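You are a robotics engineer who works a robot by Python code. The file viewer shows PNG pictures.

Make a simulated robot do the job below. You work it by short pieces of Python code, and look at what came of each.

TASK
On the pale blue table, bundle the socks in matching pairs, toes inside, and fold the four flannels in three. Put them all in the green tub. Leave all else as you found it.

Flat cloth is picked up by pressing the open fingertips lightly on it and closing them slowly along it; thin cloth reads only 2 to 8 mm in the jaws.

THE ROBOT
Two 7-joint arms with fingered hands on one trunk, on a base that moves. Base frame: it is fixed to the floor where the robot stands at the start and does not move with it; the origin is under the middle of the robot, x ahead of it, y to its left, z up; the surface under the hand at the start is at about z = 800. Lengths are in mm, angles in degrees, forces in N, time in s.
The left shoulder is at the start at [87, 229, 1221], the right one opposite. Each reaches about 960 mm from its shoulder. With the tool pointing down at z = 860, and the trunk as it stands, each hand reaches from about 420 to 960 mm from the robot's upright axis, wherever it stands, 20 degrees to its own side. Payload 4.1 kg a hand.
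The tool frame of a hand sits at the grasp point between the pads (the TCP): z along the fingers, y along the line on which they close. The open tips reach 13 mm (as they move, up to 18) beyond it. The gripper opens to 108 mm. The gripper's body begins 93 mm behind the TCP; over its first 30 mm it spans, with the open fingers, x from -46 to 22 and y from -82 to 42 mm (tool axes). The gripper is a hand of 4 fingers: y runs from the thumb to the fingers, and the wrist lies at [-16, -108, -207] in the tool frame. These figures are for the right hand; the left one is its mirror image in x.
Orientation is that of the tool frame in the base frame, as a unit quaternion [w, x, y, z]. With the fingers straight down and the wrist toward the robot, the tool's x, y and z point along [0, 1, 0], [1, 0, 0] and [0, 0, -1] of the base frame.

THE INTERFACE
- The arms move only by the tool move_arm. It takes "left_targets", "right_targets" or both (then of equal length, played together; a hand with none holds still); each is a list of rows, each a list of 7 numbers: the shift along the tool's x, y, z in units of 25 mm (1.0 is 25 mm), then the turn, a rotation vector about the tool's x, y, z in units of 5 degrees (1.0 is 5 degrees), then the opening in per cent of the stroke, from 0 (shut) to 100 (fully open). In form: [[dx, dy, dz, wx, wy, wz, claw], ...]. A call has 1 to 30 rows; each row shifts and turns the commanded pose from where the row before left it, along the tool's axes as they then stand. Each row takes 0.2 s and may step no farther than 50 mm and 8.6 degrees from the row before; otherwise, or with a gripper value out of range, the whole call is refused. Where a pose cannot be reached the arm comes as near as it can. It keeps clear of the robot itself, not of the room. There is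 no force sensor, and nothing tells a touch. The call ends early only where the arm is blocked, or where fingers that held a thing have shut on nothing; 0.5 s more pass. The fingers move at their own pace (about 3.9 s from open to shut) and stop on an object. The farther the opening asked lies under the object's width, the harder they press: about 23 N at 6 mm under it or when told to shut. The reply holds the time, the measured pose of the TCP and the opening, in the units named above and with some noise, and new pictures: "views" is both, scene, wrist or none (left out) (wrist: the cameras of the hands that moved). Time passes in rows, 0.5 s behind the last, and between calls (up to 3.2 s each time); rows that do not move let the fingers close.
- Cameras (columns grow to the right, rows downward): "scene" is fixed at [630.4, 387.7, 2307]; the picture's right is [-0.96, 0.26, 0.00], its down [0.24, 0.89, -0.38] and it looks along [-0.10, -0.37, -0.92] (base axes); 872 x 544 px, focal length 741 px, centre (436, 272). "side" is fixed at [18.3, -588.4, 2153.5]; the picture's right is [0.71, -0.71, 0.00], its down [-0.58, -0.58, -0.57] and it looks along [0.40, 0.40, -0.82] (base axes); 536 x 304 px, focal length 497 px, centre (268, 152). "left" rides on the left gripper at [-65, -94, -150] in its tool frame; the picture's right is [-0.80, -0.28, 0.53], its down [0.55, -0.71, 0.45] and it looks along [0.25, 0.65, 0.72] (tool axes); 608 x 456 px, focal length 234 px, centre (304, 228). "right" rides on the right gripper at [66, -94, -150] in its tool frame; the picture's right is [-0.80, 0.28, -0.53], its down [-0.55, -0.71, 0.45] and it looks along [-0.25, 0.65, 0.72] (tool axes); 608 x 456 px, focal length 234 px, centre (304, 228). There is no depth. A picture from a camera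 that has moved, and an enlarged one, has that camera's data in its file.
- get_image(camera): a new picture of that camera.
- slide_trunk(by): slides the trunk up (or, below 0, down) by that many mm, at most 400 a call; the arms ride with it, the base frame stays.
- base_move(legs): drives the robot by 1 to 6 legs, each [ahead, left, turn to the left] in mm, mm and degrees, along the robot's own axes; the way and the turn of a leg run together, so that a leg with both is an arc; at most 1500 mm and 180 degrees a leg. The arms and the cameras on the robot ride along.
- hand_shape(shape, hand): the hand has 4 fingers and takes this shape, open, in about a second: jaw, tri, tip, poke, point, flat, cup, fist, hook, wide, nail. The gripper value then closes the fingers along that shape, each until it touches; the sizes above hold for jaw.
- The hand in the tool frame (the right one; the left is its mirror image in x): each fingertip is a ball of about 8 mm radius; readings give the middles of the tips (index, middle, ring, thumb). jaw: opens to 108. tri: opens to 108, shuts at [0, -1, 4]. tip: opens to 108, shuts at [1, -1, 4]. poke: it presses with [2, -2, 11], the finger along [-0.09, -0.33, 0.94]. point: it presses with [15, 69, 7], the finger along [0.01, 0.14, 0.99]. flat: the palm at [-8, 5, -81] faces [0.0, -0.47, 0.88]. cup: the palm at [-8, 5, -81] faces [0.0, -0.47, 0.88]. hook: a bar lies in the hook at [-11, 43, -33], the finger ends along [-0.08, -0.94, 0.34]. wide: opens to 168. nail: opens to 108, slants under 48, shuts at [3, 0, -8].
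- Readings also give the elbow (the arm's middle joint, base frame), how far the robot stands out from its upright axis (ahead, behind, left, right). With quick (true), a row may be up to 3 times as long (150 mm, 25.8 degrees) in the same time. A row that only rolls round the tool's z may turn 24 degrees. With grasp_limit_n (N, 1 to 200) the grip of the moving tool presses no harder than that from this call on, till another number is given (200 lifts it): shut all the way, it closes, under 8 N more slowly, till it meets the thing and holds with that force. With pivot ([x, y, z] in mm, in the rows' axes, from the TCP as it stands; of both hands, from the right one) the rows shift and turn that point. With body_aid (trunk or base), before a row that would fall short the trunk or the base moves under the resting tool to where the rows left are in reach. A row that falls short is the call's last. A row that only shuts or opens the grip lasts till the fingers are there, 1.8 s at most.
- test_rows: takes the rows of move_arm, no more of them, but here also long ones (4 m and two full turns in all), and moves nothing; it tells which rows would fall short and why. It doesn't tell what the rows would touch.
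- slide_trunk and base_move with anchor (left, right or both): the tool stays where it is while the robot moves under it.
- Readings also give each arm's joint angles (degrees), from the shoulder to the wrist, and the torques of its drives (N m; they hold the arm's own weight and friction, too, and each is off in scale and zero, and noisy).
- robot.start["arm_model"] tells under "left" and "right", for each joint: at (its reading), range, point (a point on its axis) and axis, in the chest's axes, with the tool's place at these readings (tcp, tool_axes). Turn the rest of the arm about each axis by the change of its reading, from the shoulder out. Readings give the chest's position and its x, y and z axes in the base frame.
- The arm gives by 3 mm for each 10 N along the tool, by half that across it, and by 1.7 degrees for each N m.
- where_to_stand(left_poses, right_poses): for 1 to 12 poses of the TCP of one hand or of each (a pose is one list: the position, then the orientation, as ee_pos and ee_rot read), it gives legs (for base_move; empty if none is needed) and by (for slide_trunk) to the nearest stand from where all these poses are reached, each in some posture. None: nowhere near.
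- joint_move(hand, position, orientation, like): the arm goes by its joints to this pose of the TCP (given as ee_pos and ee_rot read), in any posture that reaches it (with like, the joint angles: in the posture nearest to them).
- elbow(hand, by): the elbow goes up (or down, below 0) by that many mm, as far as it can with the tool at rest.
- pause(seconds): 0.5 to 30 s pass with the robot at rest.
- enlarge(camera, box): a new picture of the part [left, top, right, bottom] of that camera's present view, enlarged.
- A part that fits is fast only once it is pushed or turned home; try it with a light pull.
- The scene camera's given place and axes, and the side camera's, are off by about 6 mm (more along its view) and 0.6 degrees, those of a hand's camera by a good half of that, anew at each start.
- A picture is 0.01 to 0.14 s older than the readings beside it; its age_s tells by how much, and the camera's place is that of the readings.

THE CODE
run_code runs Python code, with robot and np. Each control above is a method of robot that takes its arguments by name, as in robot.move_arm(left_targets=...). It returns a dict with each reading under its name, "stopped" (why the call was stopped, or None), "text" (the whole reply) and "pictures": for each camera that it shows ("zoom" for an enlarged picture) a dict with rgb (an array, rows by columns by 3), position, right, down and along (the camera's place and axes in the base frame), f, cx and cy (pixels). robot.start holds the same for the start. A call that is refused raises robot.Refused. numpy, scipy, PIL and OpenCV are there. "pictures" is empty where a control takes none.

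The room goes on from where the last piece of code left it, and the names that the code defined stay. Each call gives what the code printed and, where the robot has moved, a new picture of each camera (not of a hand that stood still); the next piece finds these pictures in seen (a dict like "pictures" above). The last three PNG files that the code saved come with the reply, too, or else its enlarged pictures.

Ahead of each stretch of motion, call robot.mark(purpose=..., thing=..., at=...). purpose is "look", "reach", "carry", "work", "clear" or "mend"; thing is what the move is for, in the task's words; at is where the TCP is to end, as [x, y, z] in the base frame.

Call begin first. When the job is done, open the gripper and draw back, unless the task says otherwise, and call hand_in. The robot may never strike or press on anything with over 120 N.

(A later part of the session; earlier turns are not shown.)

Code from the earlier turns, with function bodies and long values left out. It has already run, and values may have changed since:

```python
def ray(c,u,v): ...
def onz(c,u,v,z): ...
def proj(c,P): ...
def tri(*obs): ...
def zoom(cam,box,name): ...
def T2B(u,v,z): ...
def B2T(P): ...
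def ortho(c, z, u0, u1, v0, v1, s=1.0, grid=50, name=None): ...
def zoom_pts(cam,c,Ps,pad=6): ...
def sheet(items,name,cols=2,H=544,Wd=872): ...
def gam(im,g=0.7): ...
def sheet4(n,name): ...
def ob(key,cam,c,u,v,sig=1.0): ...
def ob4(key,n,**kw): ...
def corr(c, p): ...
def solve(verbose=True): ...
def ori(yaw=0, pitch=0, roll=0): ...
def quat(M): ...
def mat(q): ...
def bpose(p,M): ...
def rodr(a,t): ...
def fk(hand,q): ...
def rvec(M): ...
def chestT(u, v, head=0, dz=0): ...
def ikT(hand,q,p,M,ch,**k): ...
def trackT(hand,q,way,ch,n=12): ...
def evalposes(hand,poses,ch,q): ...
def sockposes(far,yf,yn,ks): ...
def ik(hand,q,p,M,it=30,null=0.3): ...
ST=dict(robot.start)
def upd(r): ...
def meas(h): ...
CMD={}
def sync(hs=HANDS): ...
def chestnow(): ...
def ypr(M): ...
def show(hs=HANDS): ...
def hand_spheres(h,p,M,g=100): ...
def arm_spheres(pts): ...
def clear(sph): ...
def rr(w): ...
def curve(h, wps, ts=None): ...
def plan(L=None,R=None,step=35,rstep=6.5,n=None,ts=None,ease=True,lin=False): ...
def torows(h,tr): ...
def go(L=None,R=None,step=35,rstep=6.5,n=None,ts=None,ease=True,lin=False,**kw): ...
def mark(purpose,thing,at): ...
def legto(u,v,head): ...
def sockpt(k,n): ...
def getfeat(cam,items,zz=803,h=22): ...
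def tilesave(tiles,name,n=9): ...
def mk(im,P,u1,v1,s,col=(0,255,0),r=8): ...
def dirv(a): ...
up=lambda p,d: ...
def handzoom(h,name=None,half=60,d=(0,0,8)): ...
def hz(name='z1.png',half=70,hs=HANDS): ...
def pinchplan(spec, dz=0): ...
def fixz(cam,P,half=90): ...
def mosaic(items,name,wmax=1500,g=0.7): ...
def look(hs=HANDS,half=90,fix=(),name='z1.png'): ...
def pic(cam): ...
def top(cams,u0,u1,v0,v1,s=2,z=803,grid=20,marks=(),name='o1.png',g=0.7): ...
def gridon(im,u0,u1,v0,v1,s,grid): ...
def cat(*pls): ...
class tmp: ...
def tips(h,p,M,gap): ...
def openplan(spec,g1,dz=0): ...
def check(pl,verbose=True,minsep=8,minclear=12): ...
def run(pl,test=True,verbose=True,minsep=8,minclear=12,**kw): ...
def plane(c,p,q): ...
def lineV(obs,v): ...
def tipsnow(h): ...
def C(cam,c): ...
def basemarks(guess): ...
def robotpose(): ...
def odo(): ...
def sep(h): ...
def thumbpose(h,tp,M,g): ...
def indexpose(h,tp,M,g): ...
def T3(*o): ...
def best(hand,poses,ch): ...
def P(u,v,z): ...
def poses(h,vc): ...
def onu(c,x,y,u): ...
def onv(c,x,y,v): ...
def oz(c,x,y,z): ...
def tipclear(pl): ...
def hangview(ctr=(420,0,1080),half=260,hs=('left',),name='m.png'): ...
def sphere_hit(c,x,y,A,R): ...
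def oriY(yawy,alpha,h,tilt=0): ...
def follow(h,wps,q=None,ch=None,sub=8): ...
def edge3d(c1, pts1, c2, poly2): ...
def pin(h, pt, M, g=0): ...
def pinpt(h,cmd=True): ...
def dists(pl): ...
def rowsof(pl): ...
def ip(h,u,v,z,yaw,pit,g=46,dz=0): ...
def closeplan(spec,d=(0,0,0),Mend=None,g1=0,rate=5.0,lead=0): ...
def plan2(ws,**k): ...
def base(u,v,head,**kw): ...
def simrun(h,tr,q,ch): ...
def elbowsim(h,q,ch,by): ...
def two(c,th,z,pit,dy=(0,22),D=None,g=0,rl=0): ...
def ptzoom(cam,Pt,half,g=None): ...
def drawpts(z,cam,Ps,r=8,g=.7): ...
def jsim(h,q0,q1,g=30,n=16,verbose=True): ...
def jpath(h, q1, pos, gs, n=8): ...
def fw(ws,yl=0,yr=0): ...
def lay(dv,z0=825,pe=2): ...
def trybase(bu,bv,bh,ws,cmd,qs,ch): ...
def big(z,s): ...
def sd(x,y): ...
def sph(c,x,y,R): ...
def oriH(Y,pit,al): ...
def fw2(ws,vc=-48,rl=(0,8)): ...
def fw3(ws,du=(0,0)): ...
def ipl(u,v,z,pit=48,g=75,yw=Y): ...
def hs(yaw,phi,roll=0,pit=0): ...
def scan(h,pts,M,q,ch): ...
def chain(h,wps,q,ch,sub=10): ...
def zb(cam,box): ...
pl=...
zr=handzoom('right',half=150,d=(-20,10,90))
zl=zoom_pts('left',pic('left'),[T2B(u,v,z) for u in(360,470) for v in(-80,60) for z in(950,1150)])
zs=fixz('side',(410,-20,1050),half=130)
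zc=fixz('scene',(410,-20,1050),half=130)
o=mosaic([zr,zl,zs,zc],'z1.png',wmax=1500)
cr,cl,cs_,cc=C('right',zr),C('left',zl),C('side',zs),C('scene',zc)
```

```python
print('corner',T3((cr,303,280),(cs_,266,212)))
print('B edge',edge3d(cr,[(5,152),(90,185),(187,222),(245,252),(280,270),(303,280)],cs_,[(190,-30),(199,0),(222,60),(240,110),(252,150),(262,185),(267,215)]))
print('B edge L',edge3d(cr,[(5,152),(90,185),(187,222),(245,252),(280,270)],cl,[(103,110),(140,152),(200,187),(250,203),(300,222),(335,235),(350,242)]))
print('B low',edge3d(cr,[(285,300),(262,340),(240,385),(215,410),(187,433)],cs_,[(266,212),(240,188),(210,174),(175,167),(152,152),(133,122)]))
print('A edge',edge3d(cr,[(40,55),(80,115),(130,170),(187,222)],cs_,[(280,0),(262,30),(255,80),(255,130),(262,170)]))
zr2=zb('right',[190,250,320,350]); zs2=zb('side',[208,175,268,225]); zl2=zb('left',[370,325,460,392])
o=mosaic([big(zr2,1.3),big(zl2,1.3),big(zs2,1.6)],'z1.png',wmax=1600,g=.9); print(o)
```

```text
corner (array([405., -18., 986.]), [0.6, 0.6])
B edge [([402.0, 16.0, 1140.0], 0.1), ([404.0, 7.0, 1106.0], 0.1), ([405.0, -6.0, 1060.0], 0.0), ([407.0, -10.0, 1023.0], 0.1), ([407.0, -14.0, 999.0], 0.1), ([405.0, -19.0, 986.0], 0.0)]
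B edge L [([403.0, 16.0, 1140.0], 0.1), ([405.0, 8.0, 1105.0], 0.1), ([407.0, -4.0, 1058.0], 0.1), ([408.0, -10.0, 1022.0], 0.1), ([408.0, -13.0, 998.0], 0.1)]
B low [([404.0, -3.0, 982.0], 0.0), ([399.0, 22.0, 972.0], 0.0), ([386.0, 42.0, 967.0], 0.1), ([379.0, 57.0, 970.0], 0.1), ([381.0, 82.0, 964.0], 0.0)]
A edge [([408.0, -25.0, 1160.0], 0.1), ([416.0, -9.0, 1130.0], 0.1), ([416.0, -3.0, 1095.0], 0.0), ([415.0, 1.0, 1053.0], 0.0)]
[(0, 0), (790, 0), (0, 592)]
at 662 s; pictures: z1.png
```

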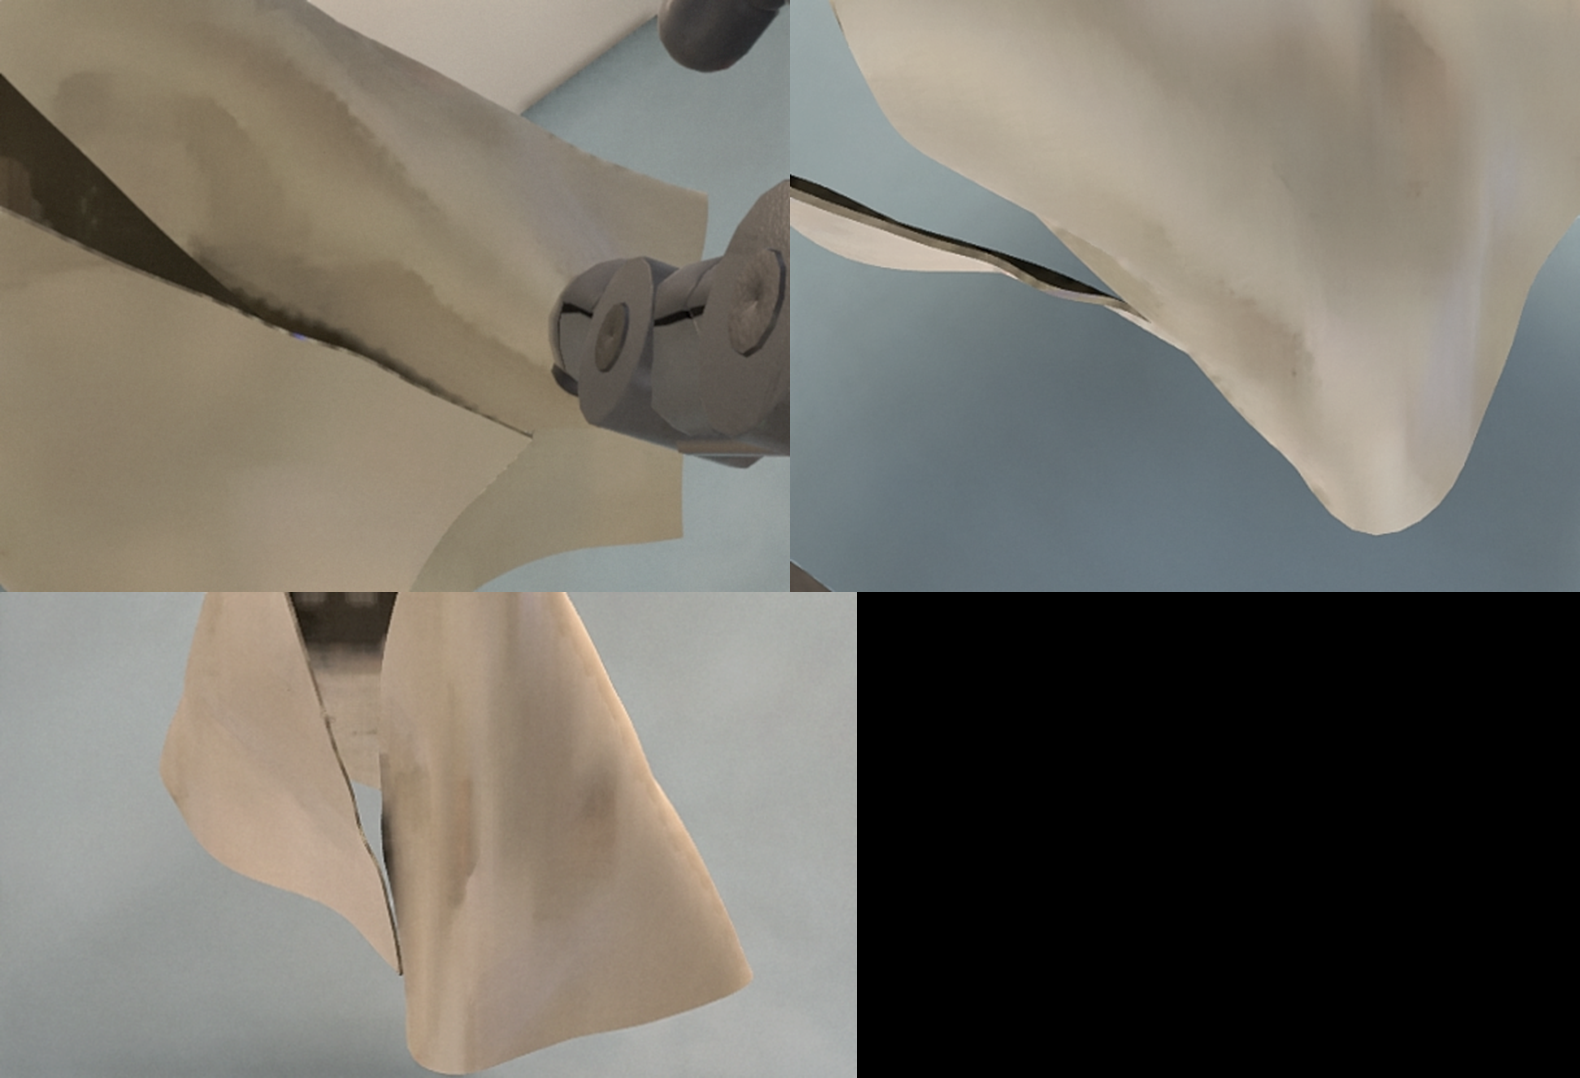

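```python
Mg=oriY(-33,70,'right')
mark('reach','beige flannel',(404,0,997))
pl=plan(R=[indexpose('right',p,Mg,28) for p in[(378,-45,1135),(400,-5,1148),(414,26,1140)]],step=16)
run(pl); show(); print(tipsnow('right'))
zr=handzoom('right',half=90,d=(-10,0,15)); zs=fixz('side',(410,0,1100),half=110); zl=zoom_pts('left',pic('left'),[T2B(u,v,z) for u in(370,450) for v in(-60,60) for z in(980,1170)])
o=mosaic([zr,zl,big(zs,1.5)],'z1.png',wmax=1500); print(o)
```

```text
right 13 rows; clearance (162, 'shelf', 12) joint margin 15 err 0 q [15, 4, -38, 118, -22, -60, 108]
arms apart 123 at 12 | every row is in reach 
left at [ 435.4   23.5 1260.4] ypr [51.8  1.8  0.1] err [-0.7 -2.1 -0.1] gap 0.0 q [104, 30, -85, 98, 79, -107, 136] elbow [ 240.  260. 1492.]
right at [ 392.7   33.2 1141. ] ypr [-32.7   1.5  69.9] err [ 0.4 -1.8  0.9] gap 28.9 q [19, 12, -43, 119, -22, -62, 119] elbow [   9. -290. 1009.]
t 665.1 chest [-217.    6. 1361.] head 0.9 stopped None
[[ 415.37043276   24.80417576 1139.74497682]
 [ 361.89985152   -6.4923972  1150.78814047]
 [ 350.15490871  -17.04716396 1136.12685754]
 [ 374.17501439   47.8628122  1139.19108964]]
[(0, 0), (608, 0), (0, 456)]
at 665 s; pictures: scene, right, side, z1.png
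```

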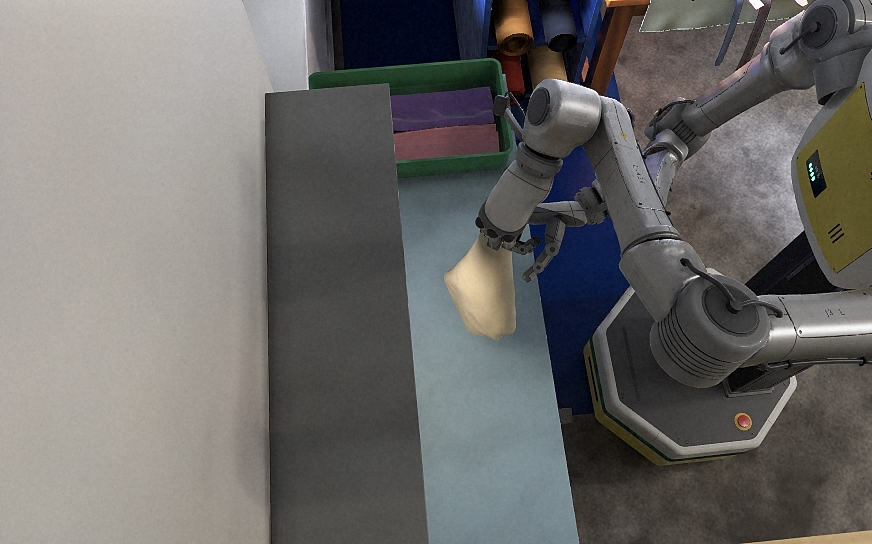

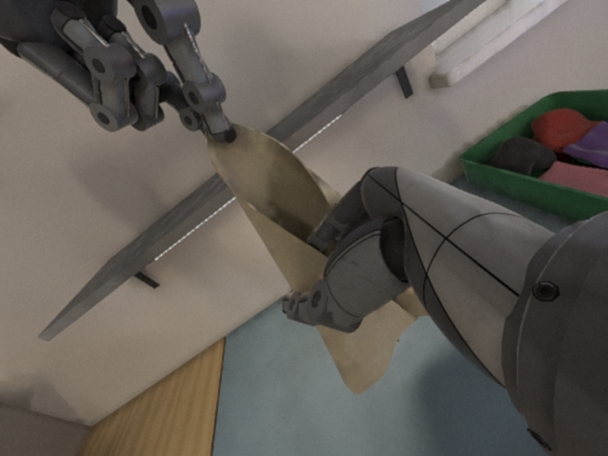

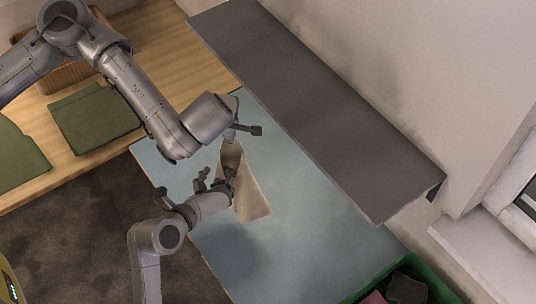

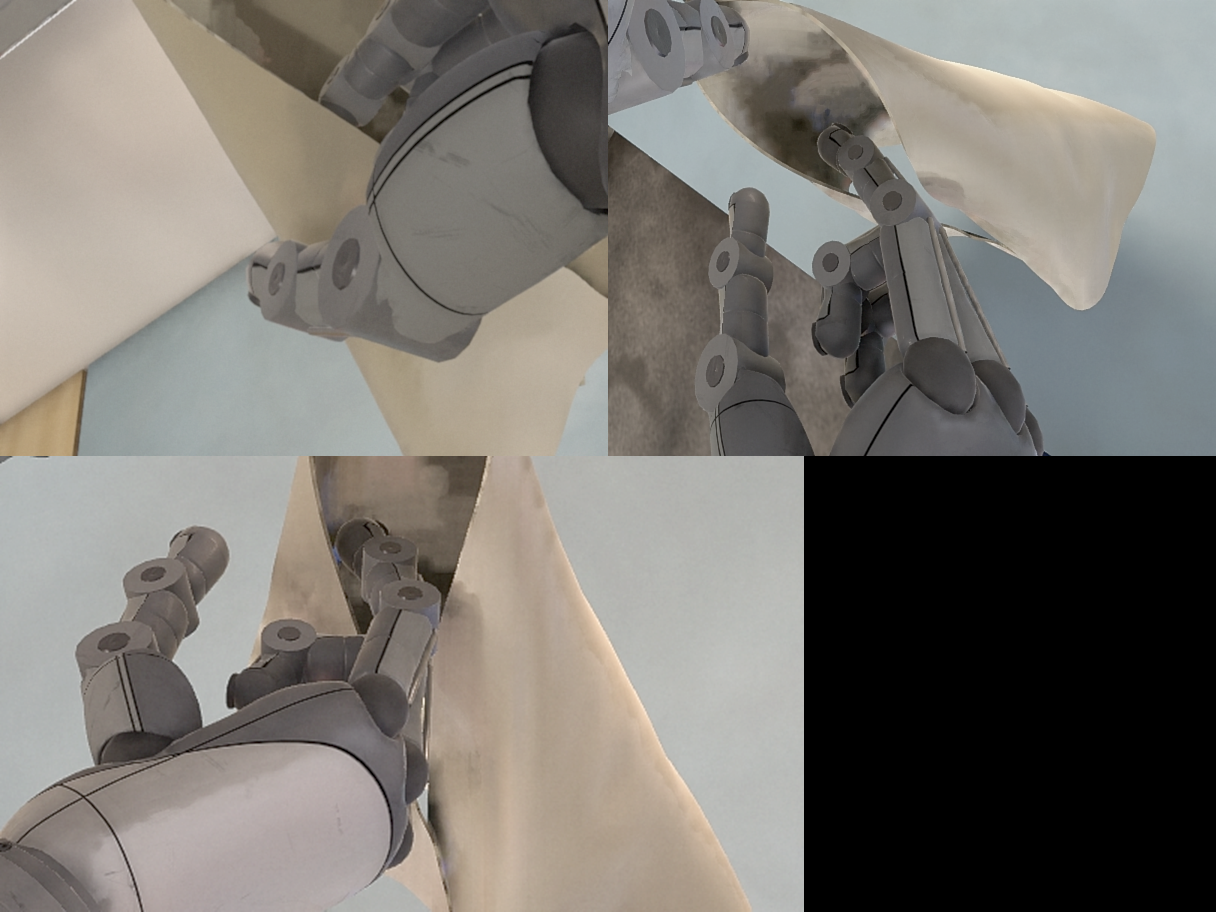

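```python
Mg2=oriY(-25,66,'right')
pl=plan(R=[indexpose('right',p,M,28) for p,M in[((413,22,1105),Mg),((413,11,1060),oriY(-30,69,'right')),((412,5,1022),oriY(-27,67,'right')),((411,3,1006),Mg2)]],step=14)
run(pl); show(); print(tipsnow('right')[[0,3]])
zr=handzoom('right',half=70,d=(-5,0,10)); zs=fixz('side',(410,0,1000),half=90); zl=zoom_pts('left',pic('left'),[T2B(u,v,z) for u in(370,450) for v in(-50,50) for z in(970,1050)])
o=mosaic([zr,zl,big(zs,1.5)],'z1.png',wmax=1500); print(o)
```

```text
right 12 rows; clearance (163, 'shelf', 0) joint margin 26 err 0 q [10, 16, -42, 107, -18, -39, 113]
arms apart 128 at 0 | every row is in reach 
left at [ 435.3   23.3 1260.3] ypr [51.8  1.8  0.1] err [-0.8 -2.3 -0.2] gap 0.0 q [104, 30, -85, 98, 79, -107, 136] elbow [ 240.  260. 1492.]
right at [ 388.1    6.7 1006.8] ypr [-24.1   1.7  65.9] err [-0.2 -2.3  0.4] gap 28.9 q [11, 21, -44, 107, -20, -38, 120] elbow [ -39. -347. 1007.]
t 668.0 chest [-217.    6. 1362.] head 0.9 stopped None
[[ 411.71137347    1.61350202 1005.22025963]
 [ 367.56879627   18.35654292 1004.80377495]]
[(0, 0), (608, 0), (0, 456)]
at 668 s; pictures: scene, right, side, z1.png
```

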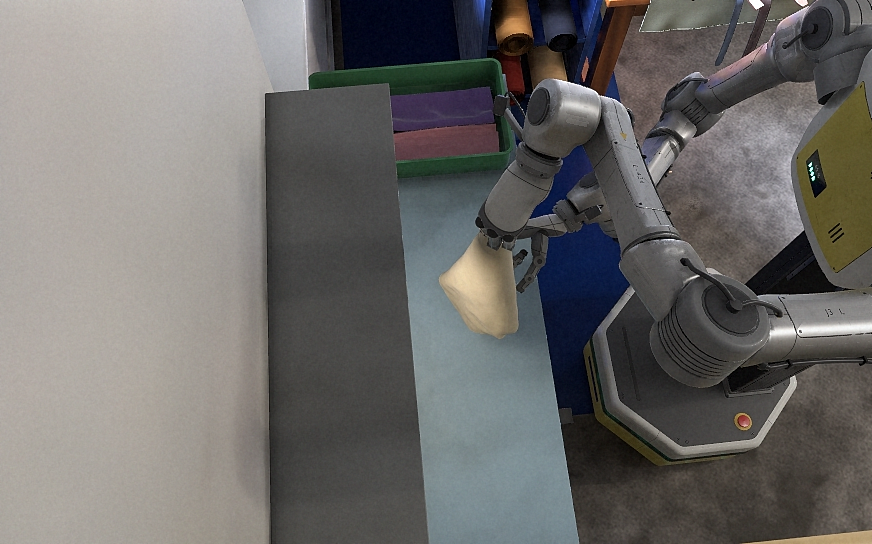

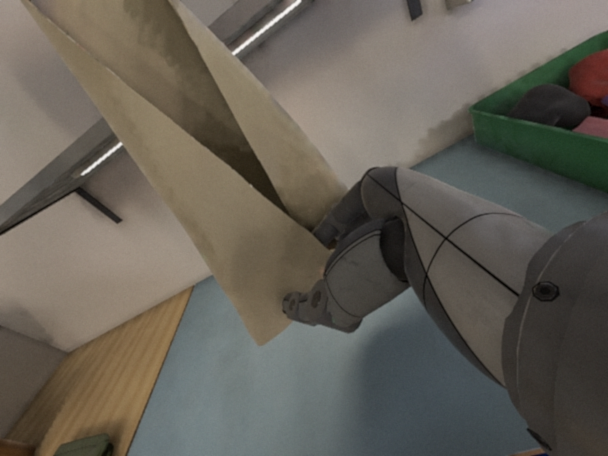

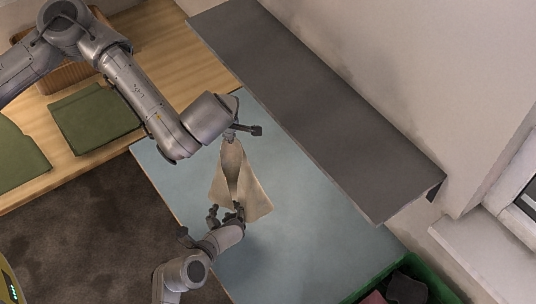

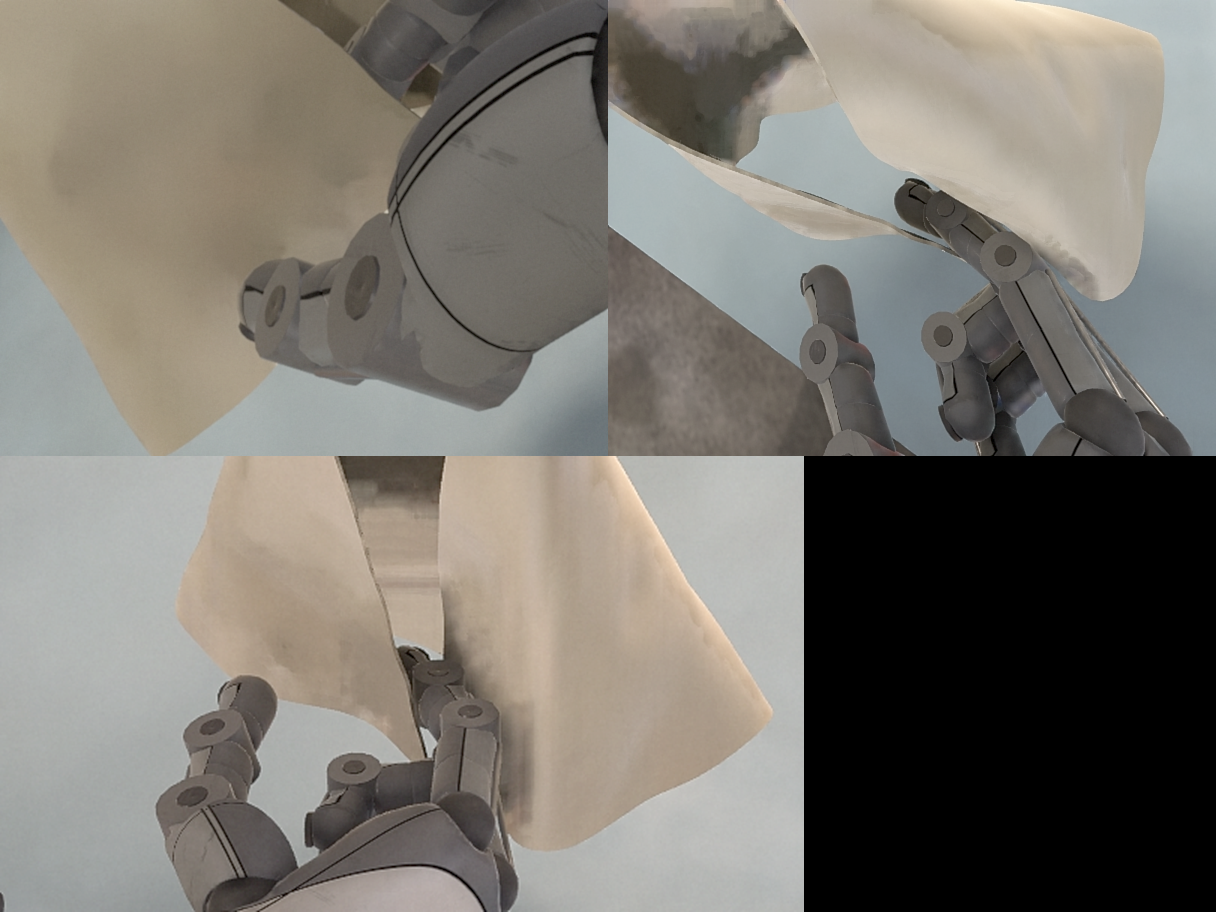

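```python
zs2=fixz('side',(405,0,1000),half=45); zl2=zoom_pts('left',pic('left'),[T2B(u,v,z) for u in(385,425) for v in(-30,25) for z in(980,1020)],pad=0); zr2=handzoom('right',half=45,d=(-3,8,0))
cs_,cl,cr=C('side',zs2),C('left',zl2),C('right',zr2)
o=mosaic([big(zs2,1.6),big(zl2,1.2),big(zr2,1.2)],'z1.png',wmax=1700); print(o)
```

```text
[(0, 0), (857, 0), (0, 547)]
at 668 s; pictures: z1.png
```

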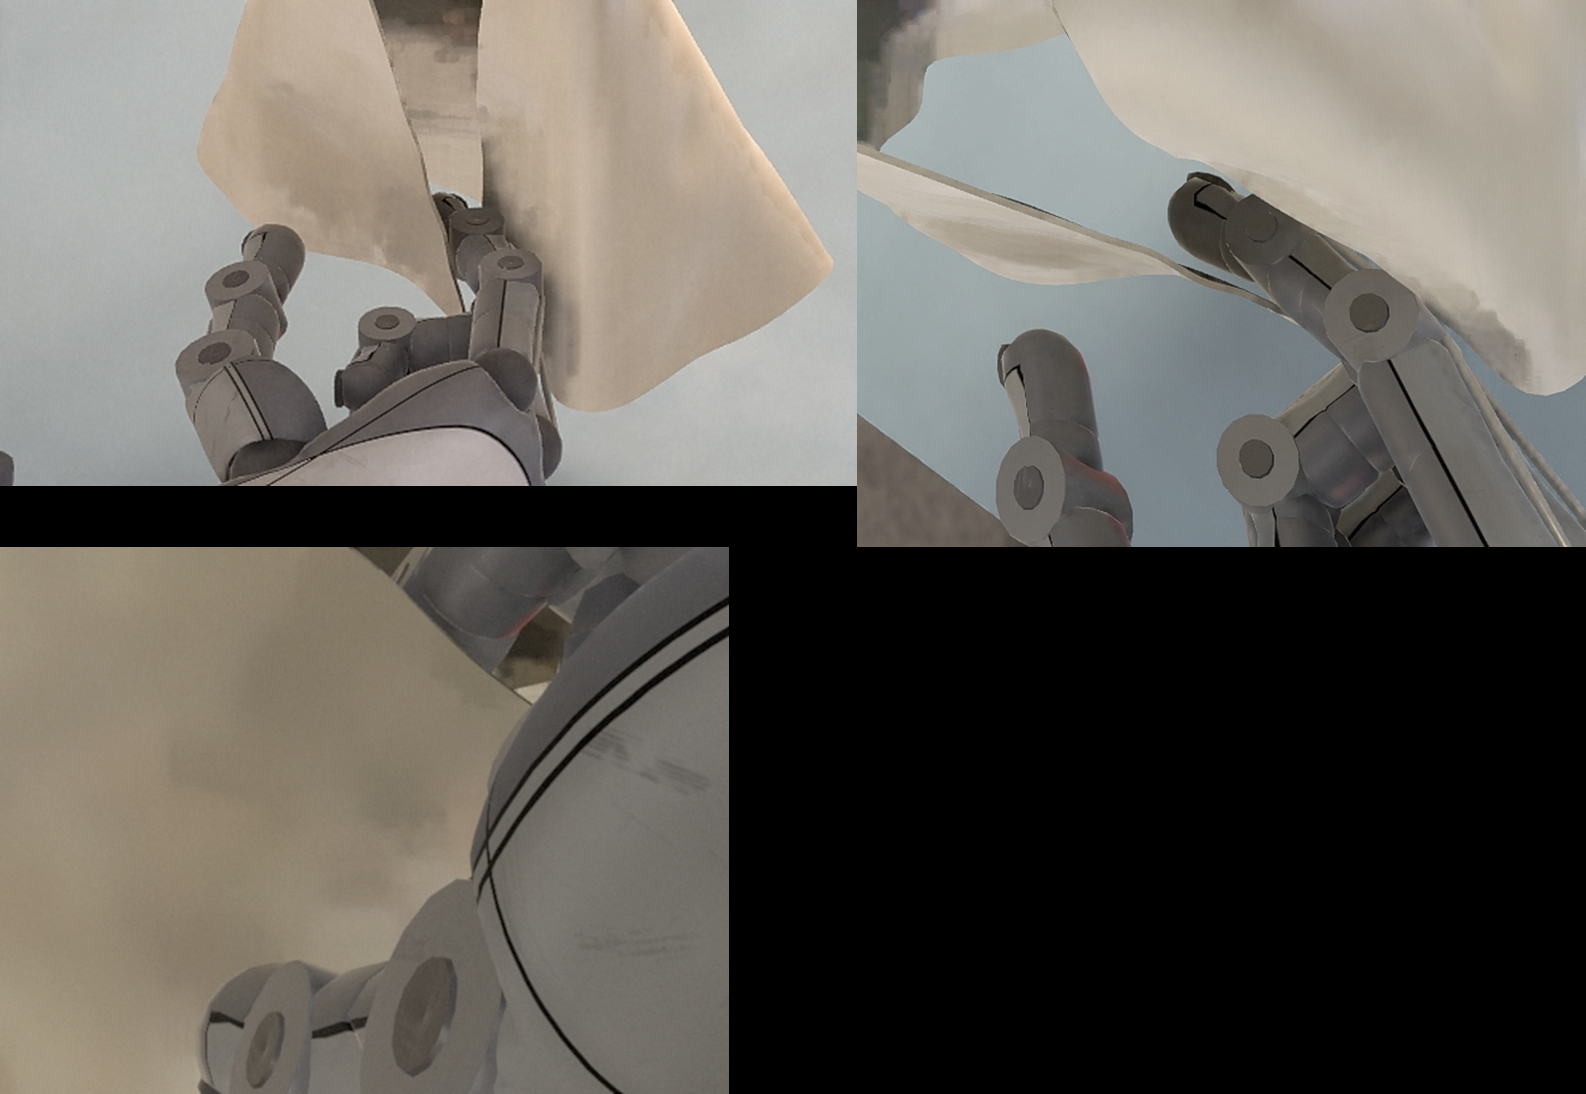

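```python
S=lambda x,y:(x/1.6,y/1.6); Rr=lambda x,y:(x/1.2,(y-547)/1.2); Ll=lambda x,y:((x-857)/1.2,y/1.2)
print(edge3d(cr,[Rr(352,548),Rr(400,592),Rr(450,637),Rr(497,677),Rr(530,703)],cs_,[S(372,0),S(410,125),S(430,185),S(445,240),S(457,285),S(463,312)]))
print(edge3d(cr,[Rr(352,548),Rr(400,592),Rr(450,637),Rr(497,677),Rr(530,703)],cl,[Ll(858,148),Ll(1000,197),Ll(1150,252),Ll(1210,282),Ll(1265,302),Ll(1310,330)]))
for u in(398,401,404): print(u,onu(cs_,*S(463,313),u),onu(cs_,*S(420,285),u),onu(cs_,*S(385,267),u))
print('index tip seen',T3((cs_,*S(452,213)),(cl,*Ll(1203,215))),'thumb',T3((cs_,*S(274,252)),(cl,*Ll(1045,368))),tipsnow('right')[[0,3]].round())
```

```text
[([402.0, -15.0, 1036.0], 0.1), ([402.0, -17.0, 1028.0], 0.1), ([402.0, -18.0, 1018.0], 0.0), ([402.0, -20.0, 1010.0], 0.0), ([402.0, -22.0, 1004.0], 0.0)]
[([405.0, -14.0, 1034.0], 0.1), ([405.0, -16.0, 1025.0], 0.0), ([405.0, -18.0, 1016.0], 0.0), ([404.0, -20.0, 1008.0], 0.0), ([404.0, -21.0, 1002.0], 0.4)]
398 [ 398.   -29.1 1013.5] [398.   -5.7 994.2] [398.   14.5 974.5]
401 [ 401.   -23.4 1001.6] [4.010e+02 2.000e-01 9.821e+02] [401.   20.6 962.1]
404 [404.  -17.7 989.6] [404.    6.2 969.9] [404.   26.8 949.8]
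index tip seen (array([ 414.,    2., 1008.]), [0.8, 0.8]) thumb (array([ 370.,   23., 1000.]), [0.8, 0.8]) [[ 412.    2. 1005.]
 [ 368.   18. 1005.]]
at 668 s; pictures: none, as the robot has not moved
```

```python
with tmp() as t:
    t.add(plan(R=[indexpose('right',(410,-8,999),Mg2,24)],n=3))
    t.add(closeplan({'right':'index'},d=(-1,-1,-1),rate=5,lead=1))
run(t.pl); show(); print(sep('right'),pinpt('right'))
zs2=fixz('side',(405,0,1000),half=45); zl2=zoom_pts('left',pic('left'),[T2B(u,v,z) for u in(385,425) for v in(-35,20) for z in(980,1020)],pad=0); zr2=handzoom('right',half=45,d=(0,0,0))
cs_,cl,cr=C('side',zs2),C('left',zl2),C('right',zr2)
o=mosaic([big(zs2,1.6),big(zl2,1.2),big(zr2,1.2)],'z1.png',wmax=1700); print(o)
```

```text
right 9 rows; clearance (185, 'table', 8) joint margin 38 err 0 q [10, 18, -41, 105, -16, -36, 114]
arms apart 208 at 0 | every row is in reach 
left at [ 435.3   23.3 1260.3] ypr [51.8  1.8  0.1] err [-0.8 -2.3 -0.2] gap 0.0 q [104, 30, -85, 98, 79, -107, 136] elbow [ 240.  260. 1493.]
right at [398.9 -10.9 999.6] ypr [-24.1   1.7  65.9] err [-0.2 -1.9  1.2] gap 0.0 q [12, 22, -43, 105, -18, -35, 120] elbow [ -37. -357. 1010.]
t 670.5 chest [-217.    5. 1362.] head 0.9 stopped None
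18.4 [400.6164472   -5.68277275 998.02404273]
[(0, 0), (857, 0), (0, 547)]
at 671 s; pictures: scene, right, side, z1.png
```

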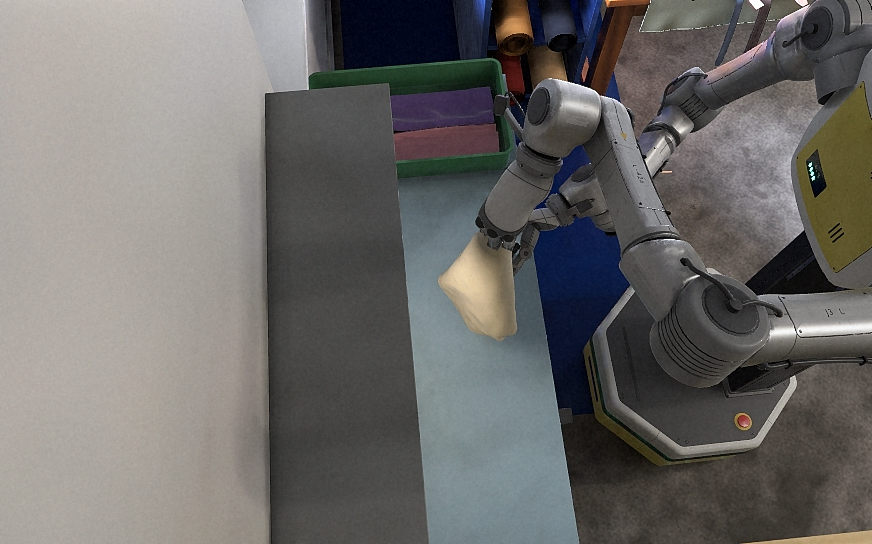

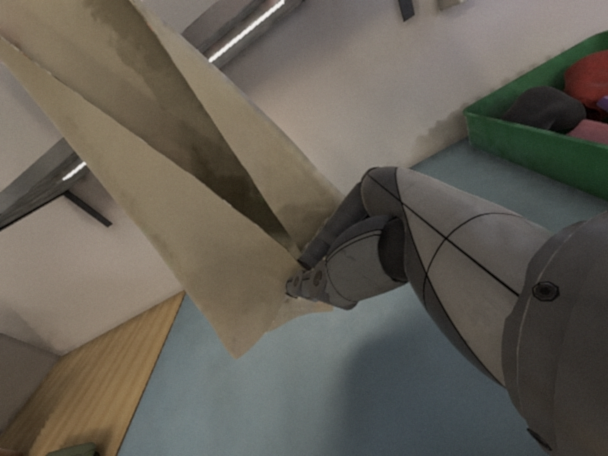

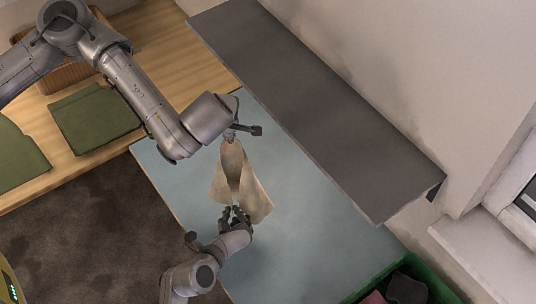

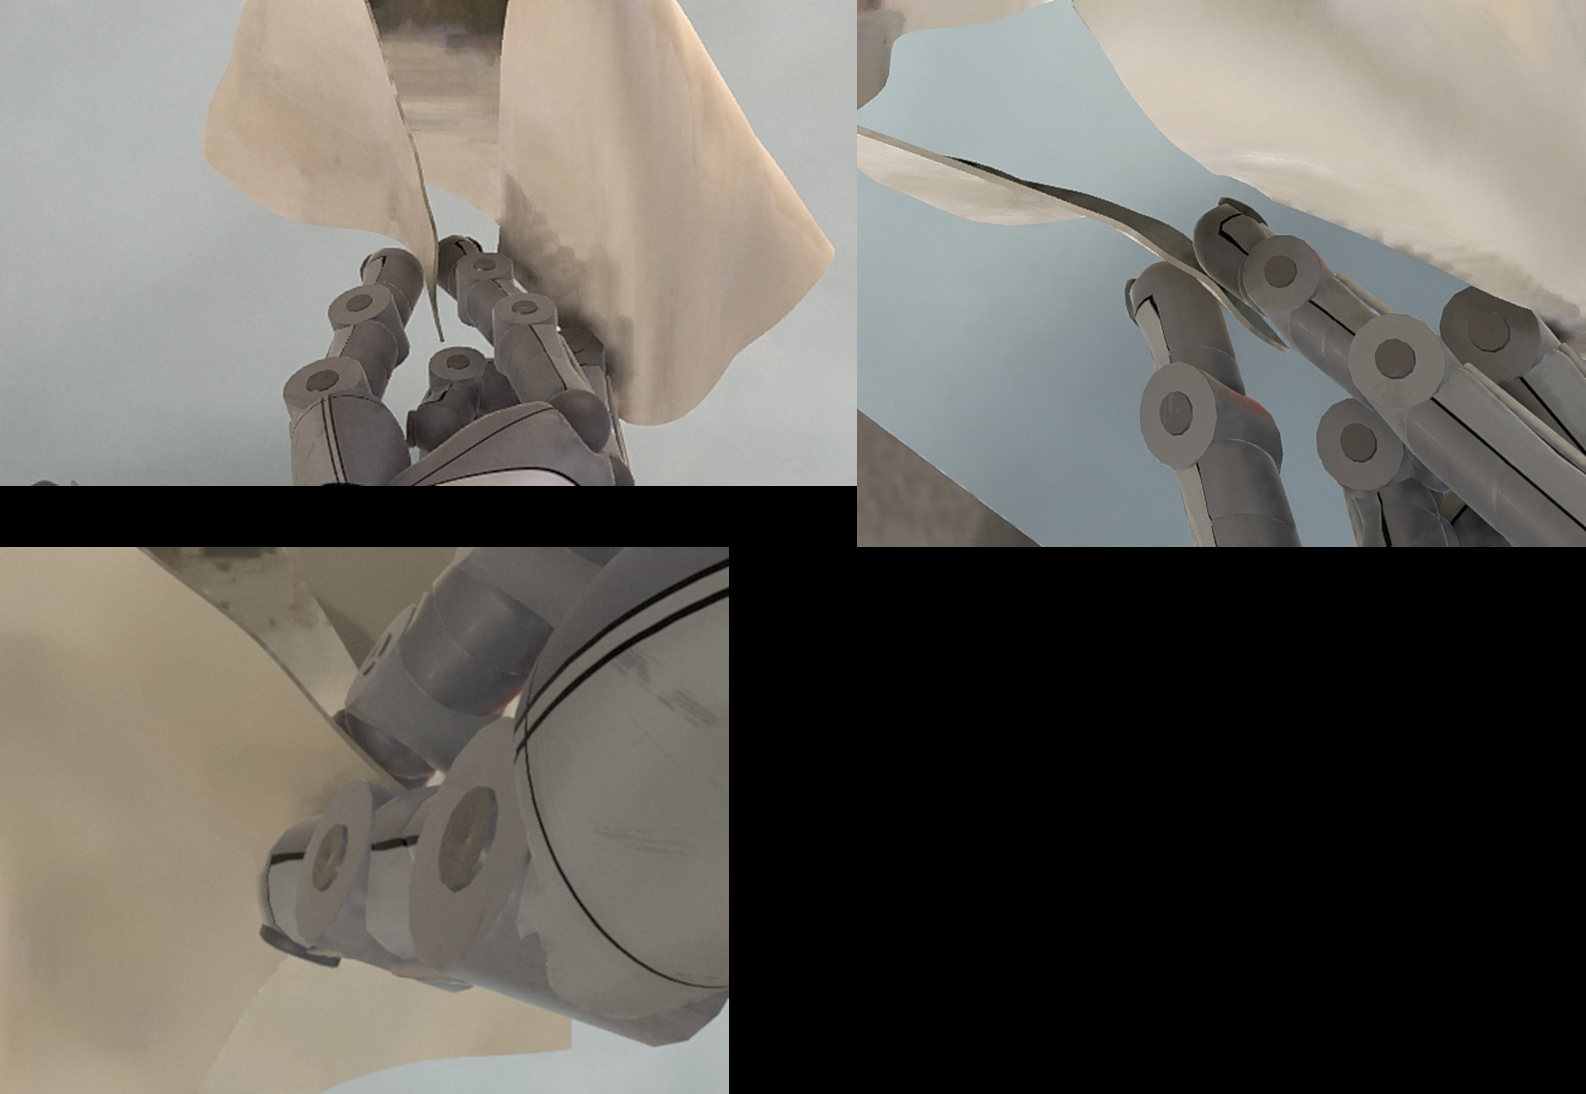

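```python
print(sep('right'),T3((cs_,*S(443,342)),(cl,*Ll(1287,350))),tipsnow('right')[[0,3]].round())
ch=chestnow(); qL=np.array(ST['left_joint angles'])
import itertools
def seq(vL,Ms):
    pts=[(335,vL,1135),(285,vL,1065),(275,vL,995),(305,vL,922),(400,vL,875),(530,vL,847),(479,vL,874),(420,vL,826)]
    return [CMD['left'][:2]]+[pin('left',p,M)[:2] for p,M in zip(pts,Ms)]
for vL in(130,200):
  for yaw,pit,rl in itertools.product((60,80),(0,-20,-40),(0,20)):
    M=ori(yaw,pit,rl); o,q,el=chain('left',seq(vL,[M]*8),qL,ch,sub=5); print(vL,yaw,pit,rl,'y',M[:,1].round(2),'z',M[:,2].round(2),[a[0] for a in o],max(a[1] for a in o),min(a[2] for a in o),q)
```

```text
18.4 (array([396., -19., 983.]), [0.4, 0.4]) [[ 409.  -10. 1000.]
 [ 392.   -3.  999.]]
130 60 0 0 y [0.5  0.87 0.  ] z [ 0.  0. -1.] [10, 0, 0, 2, 12, 21, 22, 19] 0 54 [48, 20, -77, 77, 25, -96, 131]
130 60 0 20 y [0.5  0.87 0.  ] z [-0.3   0.17 -0.94] [18, 19, 14, 15, 23, 9, 9, 26] 42 55 [69, 12, -106, 59, 66, -89, 126]
130 60 -20 0 y [ 0.47  0.81 -0.34] z [-0.17 -0.3  -0.94] [20, 12, 13, 15, 25, 34, 34, 33] 0 43 [51, 28, -76, 80, 45, -82, 126]
130 60 -20 20 y [ 0.47  0.81 -0.34] z [-0.46 -0.11 -0.88] [20, 26, 26, 30, 33, 18, 18, 33] 44 43 [67, 18, -95, 60, 73, -82, 111]
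130 60 -40 0 y [ 0.38  0.66 -0.64] z [-0.32 -0.56 -0.77] [23, 17, 17, 21, 36, 28, 26, 48] 14 26 [57, 33, -80, 74, 72, -66, 113]
130 60 -40 20 y [ 0.38  0.66 -0.64] z [-0.6  -0.35 -0.72] [22, 31, 31, 35, 38, 5, 5, 20] 61 26 [64, 18, -85, 47, 85, -79, 88]
130 80 0 0 y [0.17 0.98 0.  ] z [ 0.  0. -1.] [0, 0, 0, 0, 0, 6, 21, 16] 16 54 [62, 18, -95, 71, 54, -93, 156]
130 80 0 20 y [0.17 0.98 0.  ] z [-0.34  0.06 -0.94] [17, 12, 9, 9, 15, 11, 11, 11] 73 55 [69, 4, -106, 40, 80, -92, 129]
130 80 -20 0 y [ 0.16  0.93 -0.34] z [-0.06 -0.34 -0.94] [5, 0, 0, 1, 10, 25, 26, 25] 0 43 [48, 25, -69, 77, 44, -90, 140]
130 80 -20 20 y [ 0.16  0.93 -0.34] z [-0.39 -0.26 -0.88] [19, 20, 17, 17, 25, 16, 16, 30] 59 37 [67, 17, -95, 54, 82, -84, 123]
130 80 -40 0 y [ 0.13  0.75 -0.64] z [-0.11 -0.63 -0.77] [16, 7, 6, 9, 19, 34, 40, 40] 0 26 [47, 32, -66, 78, 61, -74, 132]
130 80 -40 20 y [ 0.13  0.75 -0.64] z [-0.44 -0.54 -0.72] [21, 28, 28, 32, 40, 15, 11, 0] 64 26 [62, -13, 68, 26, -56, -86, 67]
200 60 0 0 y [0.5  0.87 0.  ] z [ 0.  0. -1.] [13, 6, 5, 8, 13, 23, 24, 21] 0 54 [44, 28, -74, 81, 22, -94, 127]
200 60 0 20 y [0.5  0.87 0.  ] z [-0.3   0.17 -0.94] [18, 20, 17, 18, 22, 15, 22, 26] 22 55 [66, 21, -104, 67, 61, -89, 125]
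200 60 -20 0 y [ 0.47  0.81 -0.34] z [-0.17 -0.3  -0.94] [17, 10, 10, 15, 29, 36, 36, 36] 0 43 [49, 36, -75, 83, 46, -79, 122]
200 60 -20 20 y [ 0.47  0.81 -0.34] z [-0.46 -0.11 -0.88] [20, 22, 23, 26, 32, 15, 15, 34] 36 43 [64, 27, -93, 65, 70, -81, 108]
200 60 -40 0 y [ 0.38  0.66 -0.64] z [-0.32 -0.56 -0.77] [23, 16, 17, 21, 35, 29, 29, 48] 13 26 [54, 39, -78, 75, 73, -65, 107]
200 60 -40 20 y [ 0.38  0.66 -0.64] z [-0.6  -0.35 -0.72] [22, 29, 29, 33, 38, 11, 11, 26] 69 26 [62, 25, -84, 51, 85, -78, 84]
200 80 0 0 y [0.17 0.98 0.  ] z [ 0.  0. -1.] [1, 0, 0, 0, 5, 16, 17, 14] 11 54 [48, 24, -74, 74, 33, -101, 142]
200 80 0 20 y [0.17 0.98 0.  ] z [-0.34  0.06 -0.94] [17, 13, 9, 10, 16, 16, 16, 23] 58 55 [67, 16, -102, 53, 74, -92, 131]
200 80 -20 0 y [ 0.16  0.93 -0.34] z [-0.06 -0.34 -0.94] [11, 2, 1, 3, 13, 29, 29, 28] 0 43 [47, 33, -70, 81, 46, -87, 138]
200 80 -20 20 y [ 0.16  0.93 -0.34] z [-0.39 -0.26 -0.88] [19, 24, 21, 22, 29, 16, 16, 32] 50 36 [66, 25, -94, 60, 80, -82, 121]
200 80 -40 0 y [ 0.13  0.75 -0.64] z [-0.11 -0.63 -0.77] [21, 13, 13, 17, 25, 36, 43, 43] 0 26 [47, 39, -69, 80, 65, -70, 128]
200 80 -40 20 y [ 0.13  0.75 -0.64] z [-0.44 -0.54 -0.72] [22, 27, 27, 31, 40, 17, 17, 33] 60 26 [59, 29, -79, 55, 86, -78, 103]
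at 671 s; pictures: none, as the robot has not moved
```

```python
def ideal(pd):
    eA=np.array([np.sin(np.radians(pd)),0,-np.cos(np.radians(pd))]); eB=np.array([0,-1.,0]); z=.866*eB+.5*eA; x=.5*eB-.866*eA; return np.stack([x,np.cross(z,x),z],1)
def twist(M,pd):
    I=ideal(pd); return round(np.degrees(np.arccos(M[:,1]@I[:,1]))),round(np.degrees(np.linalg.norm(rvec(M@I.T))))
res=[]
vL=170
for yaw,pit,rl in itertools.product((90,105,120,135),(-25,-40,-55),(-15,0,15,30)):
    M=ori(yaw,pit,rl); W_=[CMD['left'][:2],pin('left',(380,110,1200),ori(70,-20,rl/2))[:2]]+[pin('left',p,M)[:2] for p in[(320,vL,1125),(280,vL,1030),(305,vL,922)]]
    o,q,el=chain('left',W_,qL,ch,sub=4); mg=min(a[0] for a in o[1:]); er=max(a[1] for a in o)
    if mg>=5 and er<3: print('hang',yaw,pit,rl,twist(M,20),[a[0] for a in o],q,el)
```

```text
hang 90 -25 15 (82, 82) [20, 19, 10, 11] [78, 46, -104, 108, 86, -72, 159] [208.0, 410.0, 1350.0]
hang 90 -25 30 (82, 82) [19, 24, 29, 30] [81, 39, -106, 94, 103, -78, 139] [227.0, 367.0, 1350.0]
hang 90 -40 15 (77, 78) [20, 27, 20, 21] [71, 53, -98, 109, 88, -63, 148] [174.0, 460.0, 1331.0]
hang 90 -40 30 (77, 80) [19, 26, 35, 38] [74, 46, -98, 95, 103, -72, 128] [200.0, 419.0, 1328.0]
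hang 90 -55 0 (74, 74) [21, 17, 10, 11] [53, 62, -84, 116, 72, -51, 156] [98.0, 526.0, 1278.0]
hang 90 -55 15 (74, 76) [20, 29, 24, 27] [65, 57, -92, 106, 96, -54, 132] [146.0, 491.0, 1314.0]
hang 90 -55 30 (74, 81) [19, 28, 36, 39] [66, 50, -89, 93, 108, -68, 114] [172.0, 455.0, 1299.0]
hang 105 -25 30 (69, 69) [19, 25, 20, 21] [81, 41, -107, 94, 109, -74, 148] [223.0, 379.0, 1357.0]
hang 105 -40 15 (66, 66) [20, 13, 5, 5] [71, 55, -99, 112, 87, -59, 164] [168.0, 470.0, 1337.0]
hang 105 -40 30 (66, 67) [19, 27, 27, 28] [74, 49, -99, 98, 106, -66, 140] [191.0, 437.0, 1336.0]
hang 105 -55 15 (65, 66) [20, 22, 15, 16] [64, 60, -94, 112, 89, -47, 152] [131.0, 507.0, 1318.0]
hang 105 -55 30 (65, 68) [19, 29, 31, 34] [65, 55, -91, 99, 108, -59, 128] [156.0, 478.0, 1309.0]
hang 120 -25 30 (55, 55) [19, 14, 10, 11] [83, 43, -110, 95, 116, -67, 157] [219.0, 388.0, 1371.0]
hang 120 -40 30 (55, 55) [19, 19, 15, 16] [76, 52, -103, 102, 109, -57, 153] [184.0, 449.0, 1353.0]
hang 120 -55 30 (57, 58) [19, 27, 23, 24] [67, 59, -96, 106, 106, -47, 143] [145.0, 494.0, 1327.0]
at 671 s; pictures: none, as the robot has not moved
```

```python
for yaw,pit,rl in itertools.product((120,135,150,165),(-30,-45,-60),(30,45,60)):
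    M=ori(yaw,pit,rl); W_=[CMD['left'][:2],pin('left',(380,110,1200),ori(80,-25,rl/2))[:2]]+[pin('left',p,M)[:2] for p in[(320,vL,1125),(280,vL,1030),(305,vL,922)]]
    o,q,el=chain('left',W_,qL,ch,sub=4); mg=min(a[0] for a in o[1:]); er=max(a[1] for a in o)
    if mg>=8 and er<3: print('hang',yaw,pit,rl,twist(M,20),'z',M[:,2].round(2),[a[0] for a in o],q,el)
qm=np.array([67,59,-96,106,106,-47,143.]); M0=ori(120,-55,30)
for yaw,pit,rl in itertools.product((75,90,105,120),(-25,-40,-55),(-15,0,15,30)):
    M=ori(yaw,pit,rl); W_=[pin('left',(305,vL,922),M0)[:2]]+[pin('left',p,M)[:2] for p in[(400,vL,875),(530,vL,847),(479,vL,874),(420,vL,826)]]
    o,q,el=chain('left',W_,qm,ch,sub=4); mg=min(a[0] for a in o); er=max(a[1] for a in o)
    if mg>=5 and er<3: print('far',yaw,pit,rl,twist(M,-10),twist(M,70),[a[0] for a in o],min(a[2] for a in o),q,el)
```

```text
hang 120 -30 30 (55, 55) z [-0.22 -0.62 -0.75] [20, 15, 11, 12] [81, 46, -108, 98, 113, -64, 156] [209.0, 410.0, 1366.0]
hang 120 -30 45 (55, 56) z [-0.44 -0.66 -0.61] [19, 21, 28, 30] [74, 42, -99, 83, 121, -80, 138] [211.0, 395.0, 1320.0]
hang 120 -30 60 (55, 61) z [-0.62 -0.65 -0.43] [15, 12, 14, 18] [70, 33, -95, 63, 125, -97, 120] [220.0, 351.0, 1277.0]
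hang 120 -45 30 (55, 55) z [-0.13 -0.78 -0.61] [20, 21, 17, 18] [73, 55, -101, 104, 107, -54, 150] [171.0, 467.0, 1344.0]
hang 120 -45 45 (55, 58) z [-0.36 -0.79 -0.5 ] [19, 24, 33, 37] [68, 49, -91, 89, 117, -72, 130] [180.0, 445.0, 1304.0]
hang 120 -45 60 (55, 65) z [-0.57 -0.74 -0.35] [15, 17, 23, 27] [66, 40, -88, 71, 122, -88, 113] [197.0, 400.0, 1270.0]
hang 120 -60 30 (58, 59) z [-0.06 -0.9  -0.43] [20, 28, 24, 27] [64, 60, -94, 106, 106, -44, 139] [133.0, 506.0, 1317.0]
hang 120 -60 45 (58, 64) z [-0.31 -0.88 -0.35] [19, 27, 33, 40] [60, 54, -83, 92, 116, -64, 119] [145.0, 482.0, 1279.0]
hang 120 -60 60 (58, 71) z [-0.53 -0.81 -0.25] [15, 20, 28, 33] [60, 45, -80, 76, 121, -82, 103] [170.0, 437.0, 1252.0]
hang 135 -30 45 (42, 42) z [-0.25 -0.75 -0.61] [19, 20, 19, 20] [74, 47, -99, 87, 125, -72, 148] [199.0, 422.0, 1328.0]
hang 135 -30 60 (42, 46) z [-0.44 -0.79 -0.43] [15, 15, 20, 25] [67, 40, -90, 70, 129, -90, 132] [201.0, 396.0, 1277.0]
hang 135 -45 45 (45, 46) z [-0.15 -0.85 -0.5 ] [19, 25, 24, 26] [68, 54, -94, 95, 120, -60, 141] [165.0, 470.0, 1319.0]
hang 135 -45 60 (45, 51) z [-0.36 -0.86 -0.35] [15, 18, 24, 33] [62, 47, -84, 79, 125, -80, 124] [173.0, 442.0, 1271.0]
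hang 135 -60 45 (51, 54) z [-0.07 -0.93 -0.35] [19, 28, 29, 32] [60, 59, -88, 100, 117, -50, 132] [129.0, 505.0, 1298.0]
hang 135 -60 60 (51, 60) z [-0.31 -0.92 -0.25] [15, 21, 27, 37] [56, 52, -78, 85, 122, -71, 115] [141.0, 476.0, 1255.0]
hang 150 -30 45 (29, 29) z [-0.05 -0.79 -0.61] [19, 9, 9, 11] [75, 51, -103, 92, 131, -60, 157] [188.0, 443.0, 1345.0]
hang 150 -30 60 (29, 32) z [-0.22 -0.88 -0.43] [15, 15, 17, 25] [65, 47, -88, 77, 133, -80, 142] [179.0, 438.0, 1282.0]
hang 150 -45 45 (35, 35) z [ 0.08 -0.86 -0.5 ] [19, 13, 13, 14] [72, 57, -102, 102, 123, -45, 152] [159.0, 482.0, 1345.0]
hang 150 -45 60 (35, 39) z [-0.13 -0.93 -0.35] [15, 20, 23, 31] [60, 53, -84, 87, 128, -67, 135] [149.0, 477.0, 1280.0]
hang 150 -60 45 (45, 46) z [ 0.18 -0.92 -0.35] [19, 18, 17, 19] [67, 62, -101, 108, 116, -31, 146] [129.0, 512.0, 1333.0]
hang 150 -60 60 (45, 50) z [-0.06 -0.97 -0.25] [15, 23, 27, 36] [54, 58, -80, 94, 123, -56, 126] [117.0, 507.0, 1270.0]
hang 165 -30 60 (17, 18) z [ 0.02 -0.9  -0.43] [15, 12, 15, 17] [63, 53, -89, 86, 137, -66, 150] [157.0, 473.0, 1293.0]
hang 165 -45 60 (28, 29) z [ 0.12 -0.93 -0.35] [15, 20, 20, 23] [61, 59, -89, 96, 131, -52, 144] [131.0, 503.0, 1299.0]
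hang 165 -60 60 (41, 43) z [ 0.19 -0.95 -0.25] [15, 25, 25, 28] [57, 63, -89, 103, 124, -37, 137] [107.0, 525.0, 1298.0]
far 75 -25 -15 (108, 117) (72, 73) [7, 14, 31, 31] 35 [35, 31, -59, 88, 29, -81, 140] [90.0, 392.0, 1100.0]
far 75 -25 0 (108, 113) (72, 78) [22, 29, 40, 34] 39 [55, 35, -81, 82, 57, -76, 138] [171.0, 384.0, 1194.0]
far 75 -40 -15 (108, 112) (58, 61) [14, 21, 34, 32] 22 [39, 39, -64, 88, 48, -65, 140] [100.0, 432.0, 1139.0]
far 75 -40 0 (108, 109) (58, 67) [29, 32, 45, 44] 26 [55, 39, -81, 79, 72, -63, 128] [168.0, 407.0, 1208.0]
far 75 -55 -15 (107, 107) (44, 50) [28, 36, 47, 40] 9 [46, 45, -75, 84, 72, -46, 132] [122.0, 453.0, 1186.0]
far 90 -25 0 (94, 102) (67, 69) [9, 15, 26, 21] 39 [53, 33, -78, 81, 58, -80, 151] [167.0, 379.0, 1183.0]
far 90 -40 0 (96, 99) (53, 56) [17, 24, 34, 27] 26 [52, 39, -77, 82, 67, -66, 145] [154.0, 416.0, 1195.0]
far 90 -55 -15 (98, 101) (40, 41) [5, 12, 25, 25] 9 [31, 38, -53, 89, 52, -59, 146] [62.0, 440.0, 1111.0]
far 90 -55 0 (98, 99) (40, 46) [29, 34, 47, 41] 11 [51, 43, -77, 79, 83, -53, 131] [143.0, 436.0, 1199.0]
far 105 -55 0 (90, 92) (35, 36) [8, 15, 25, 20] 11 [44, 43, -70, 86, 70, -53, 152] [115.0, 450.0, 1173.0]
far 120 -55 15 (82, 83) (30, 31) [16, 23, 30, 24] 12 [52, 43, -79, 80, 88, -51, 148] [147.0, 439.0, 1208.0]
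at 671 s; pictures: none, as the robot has not moved
```

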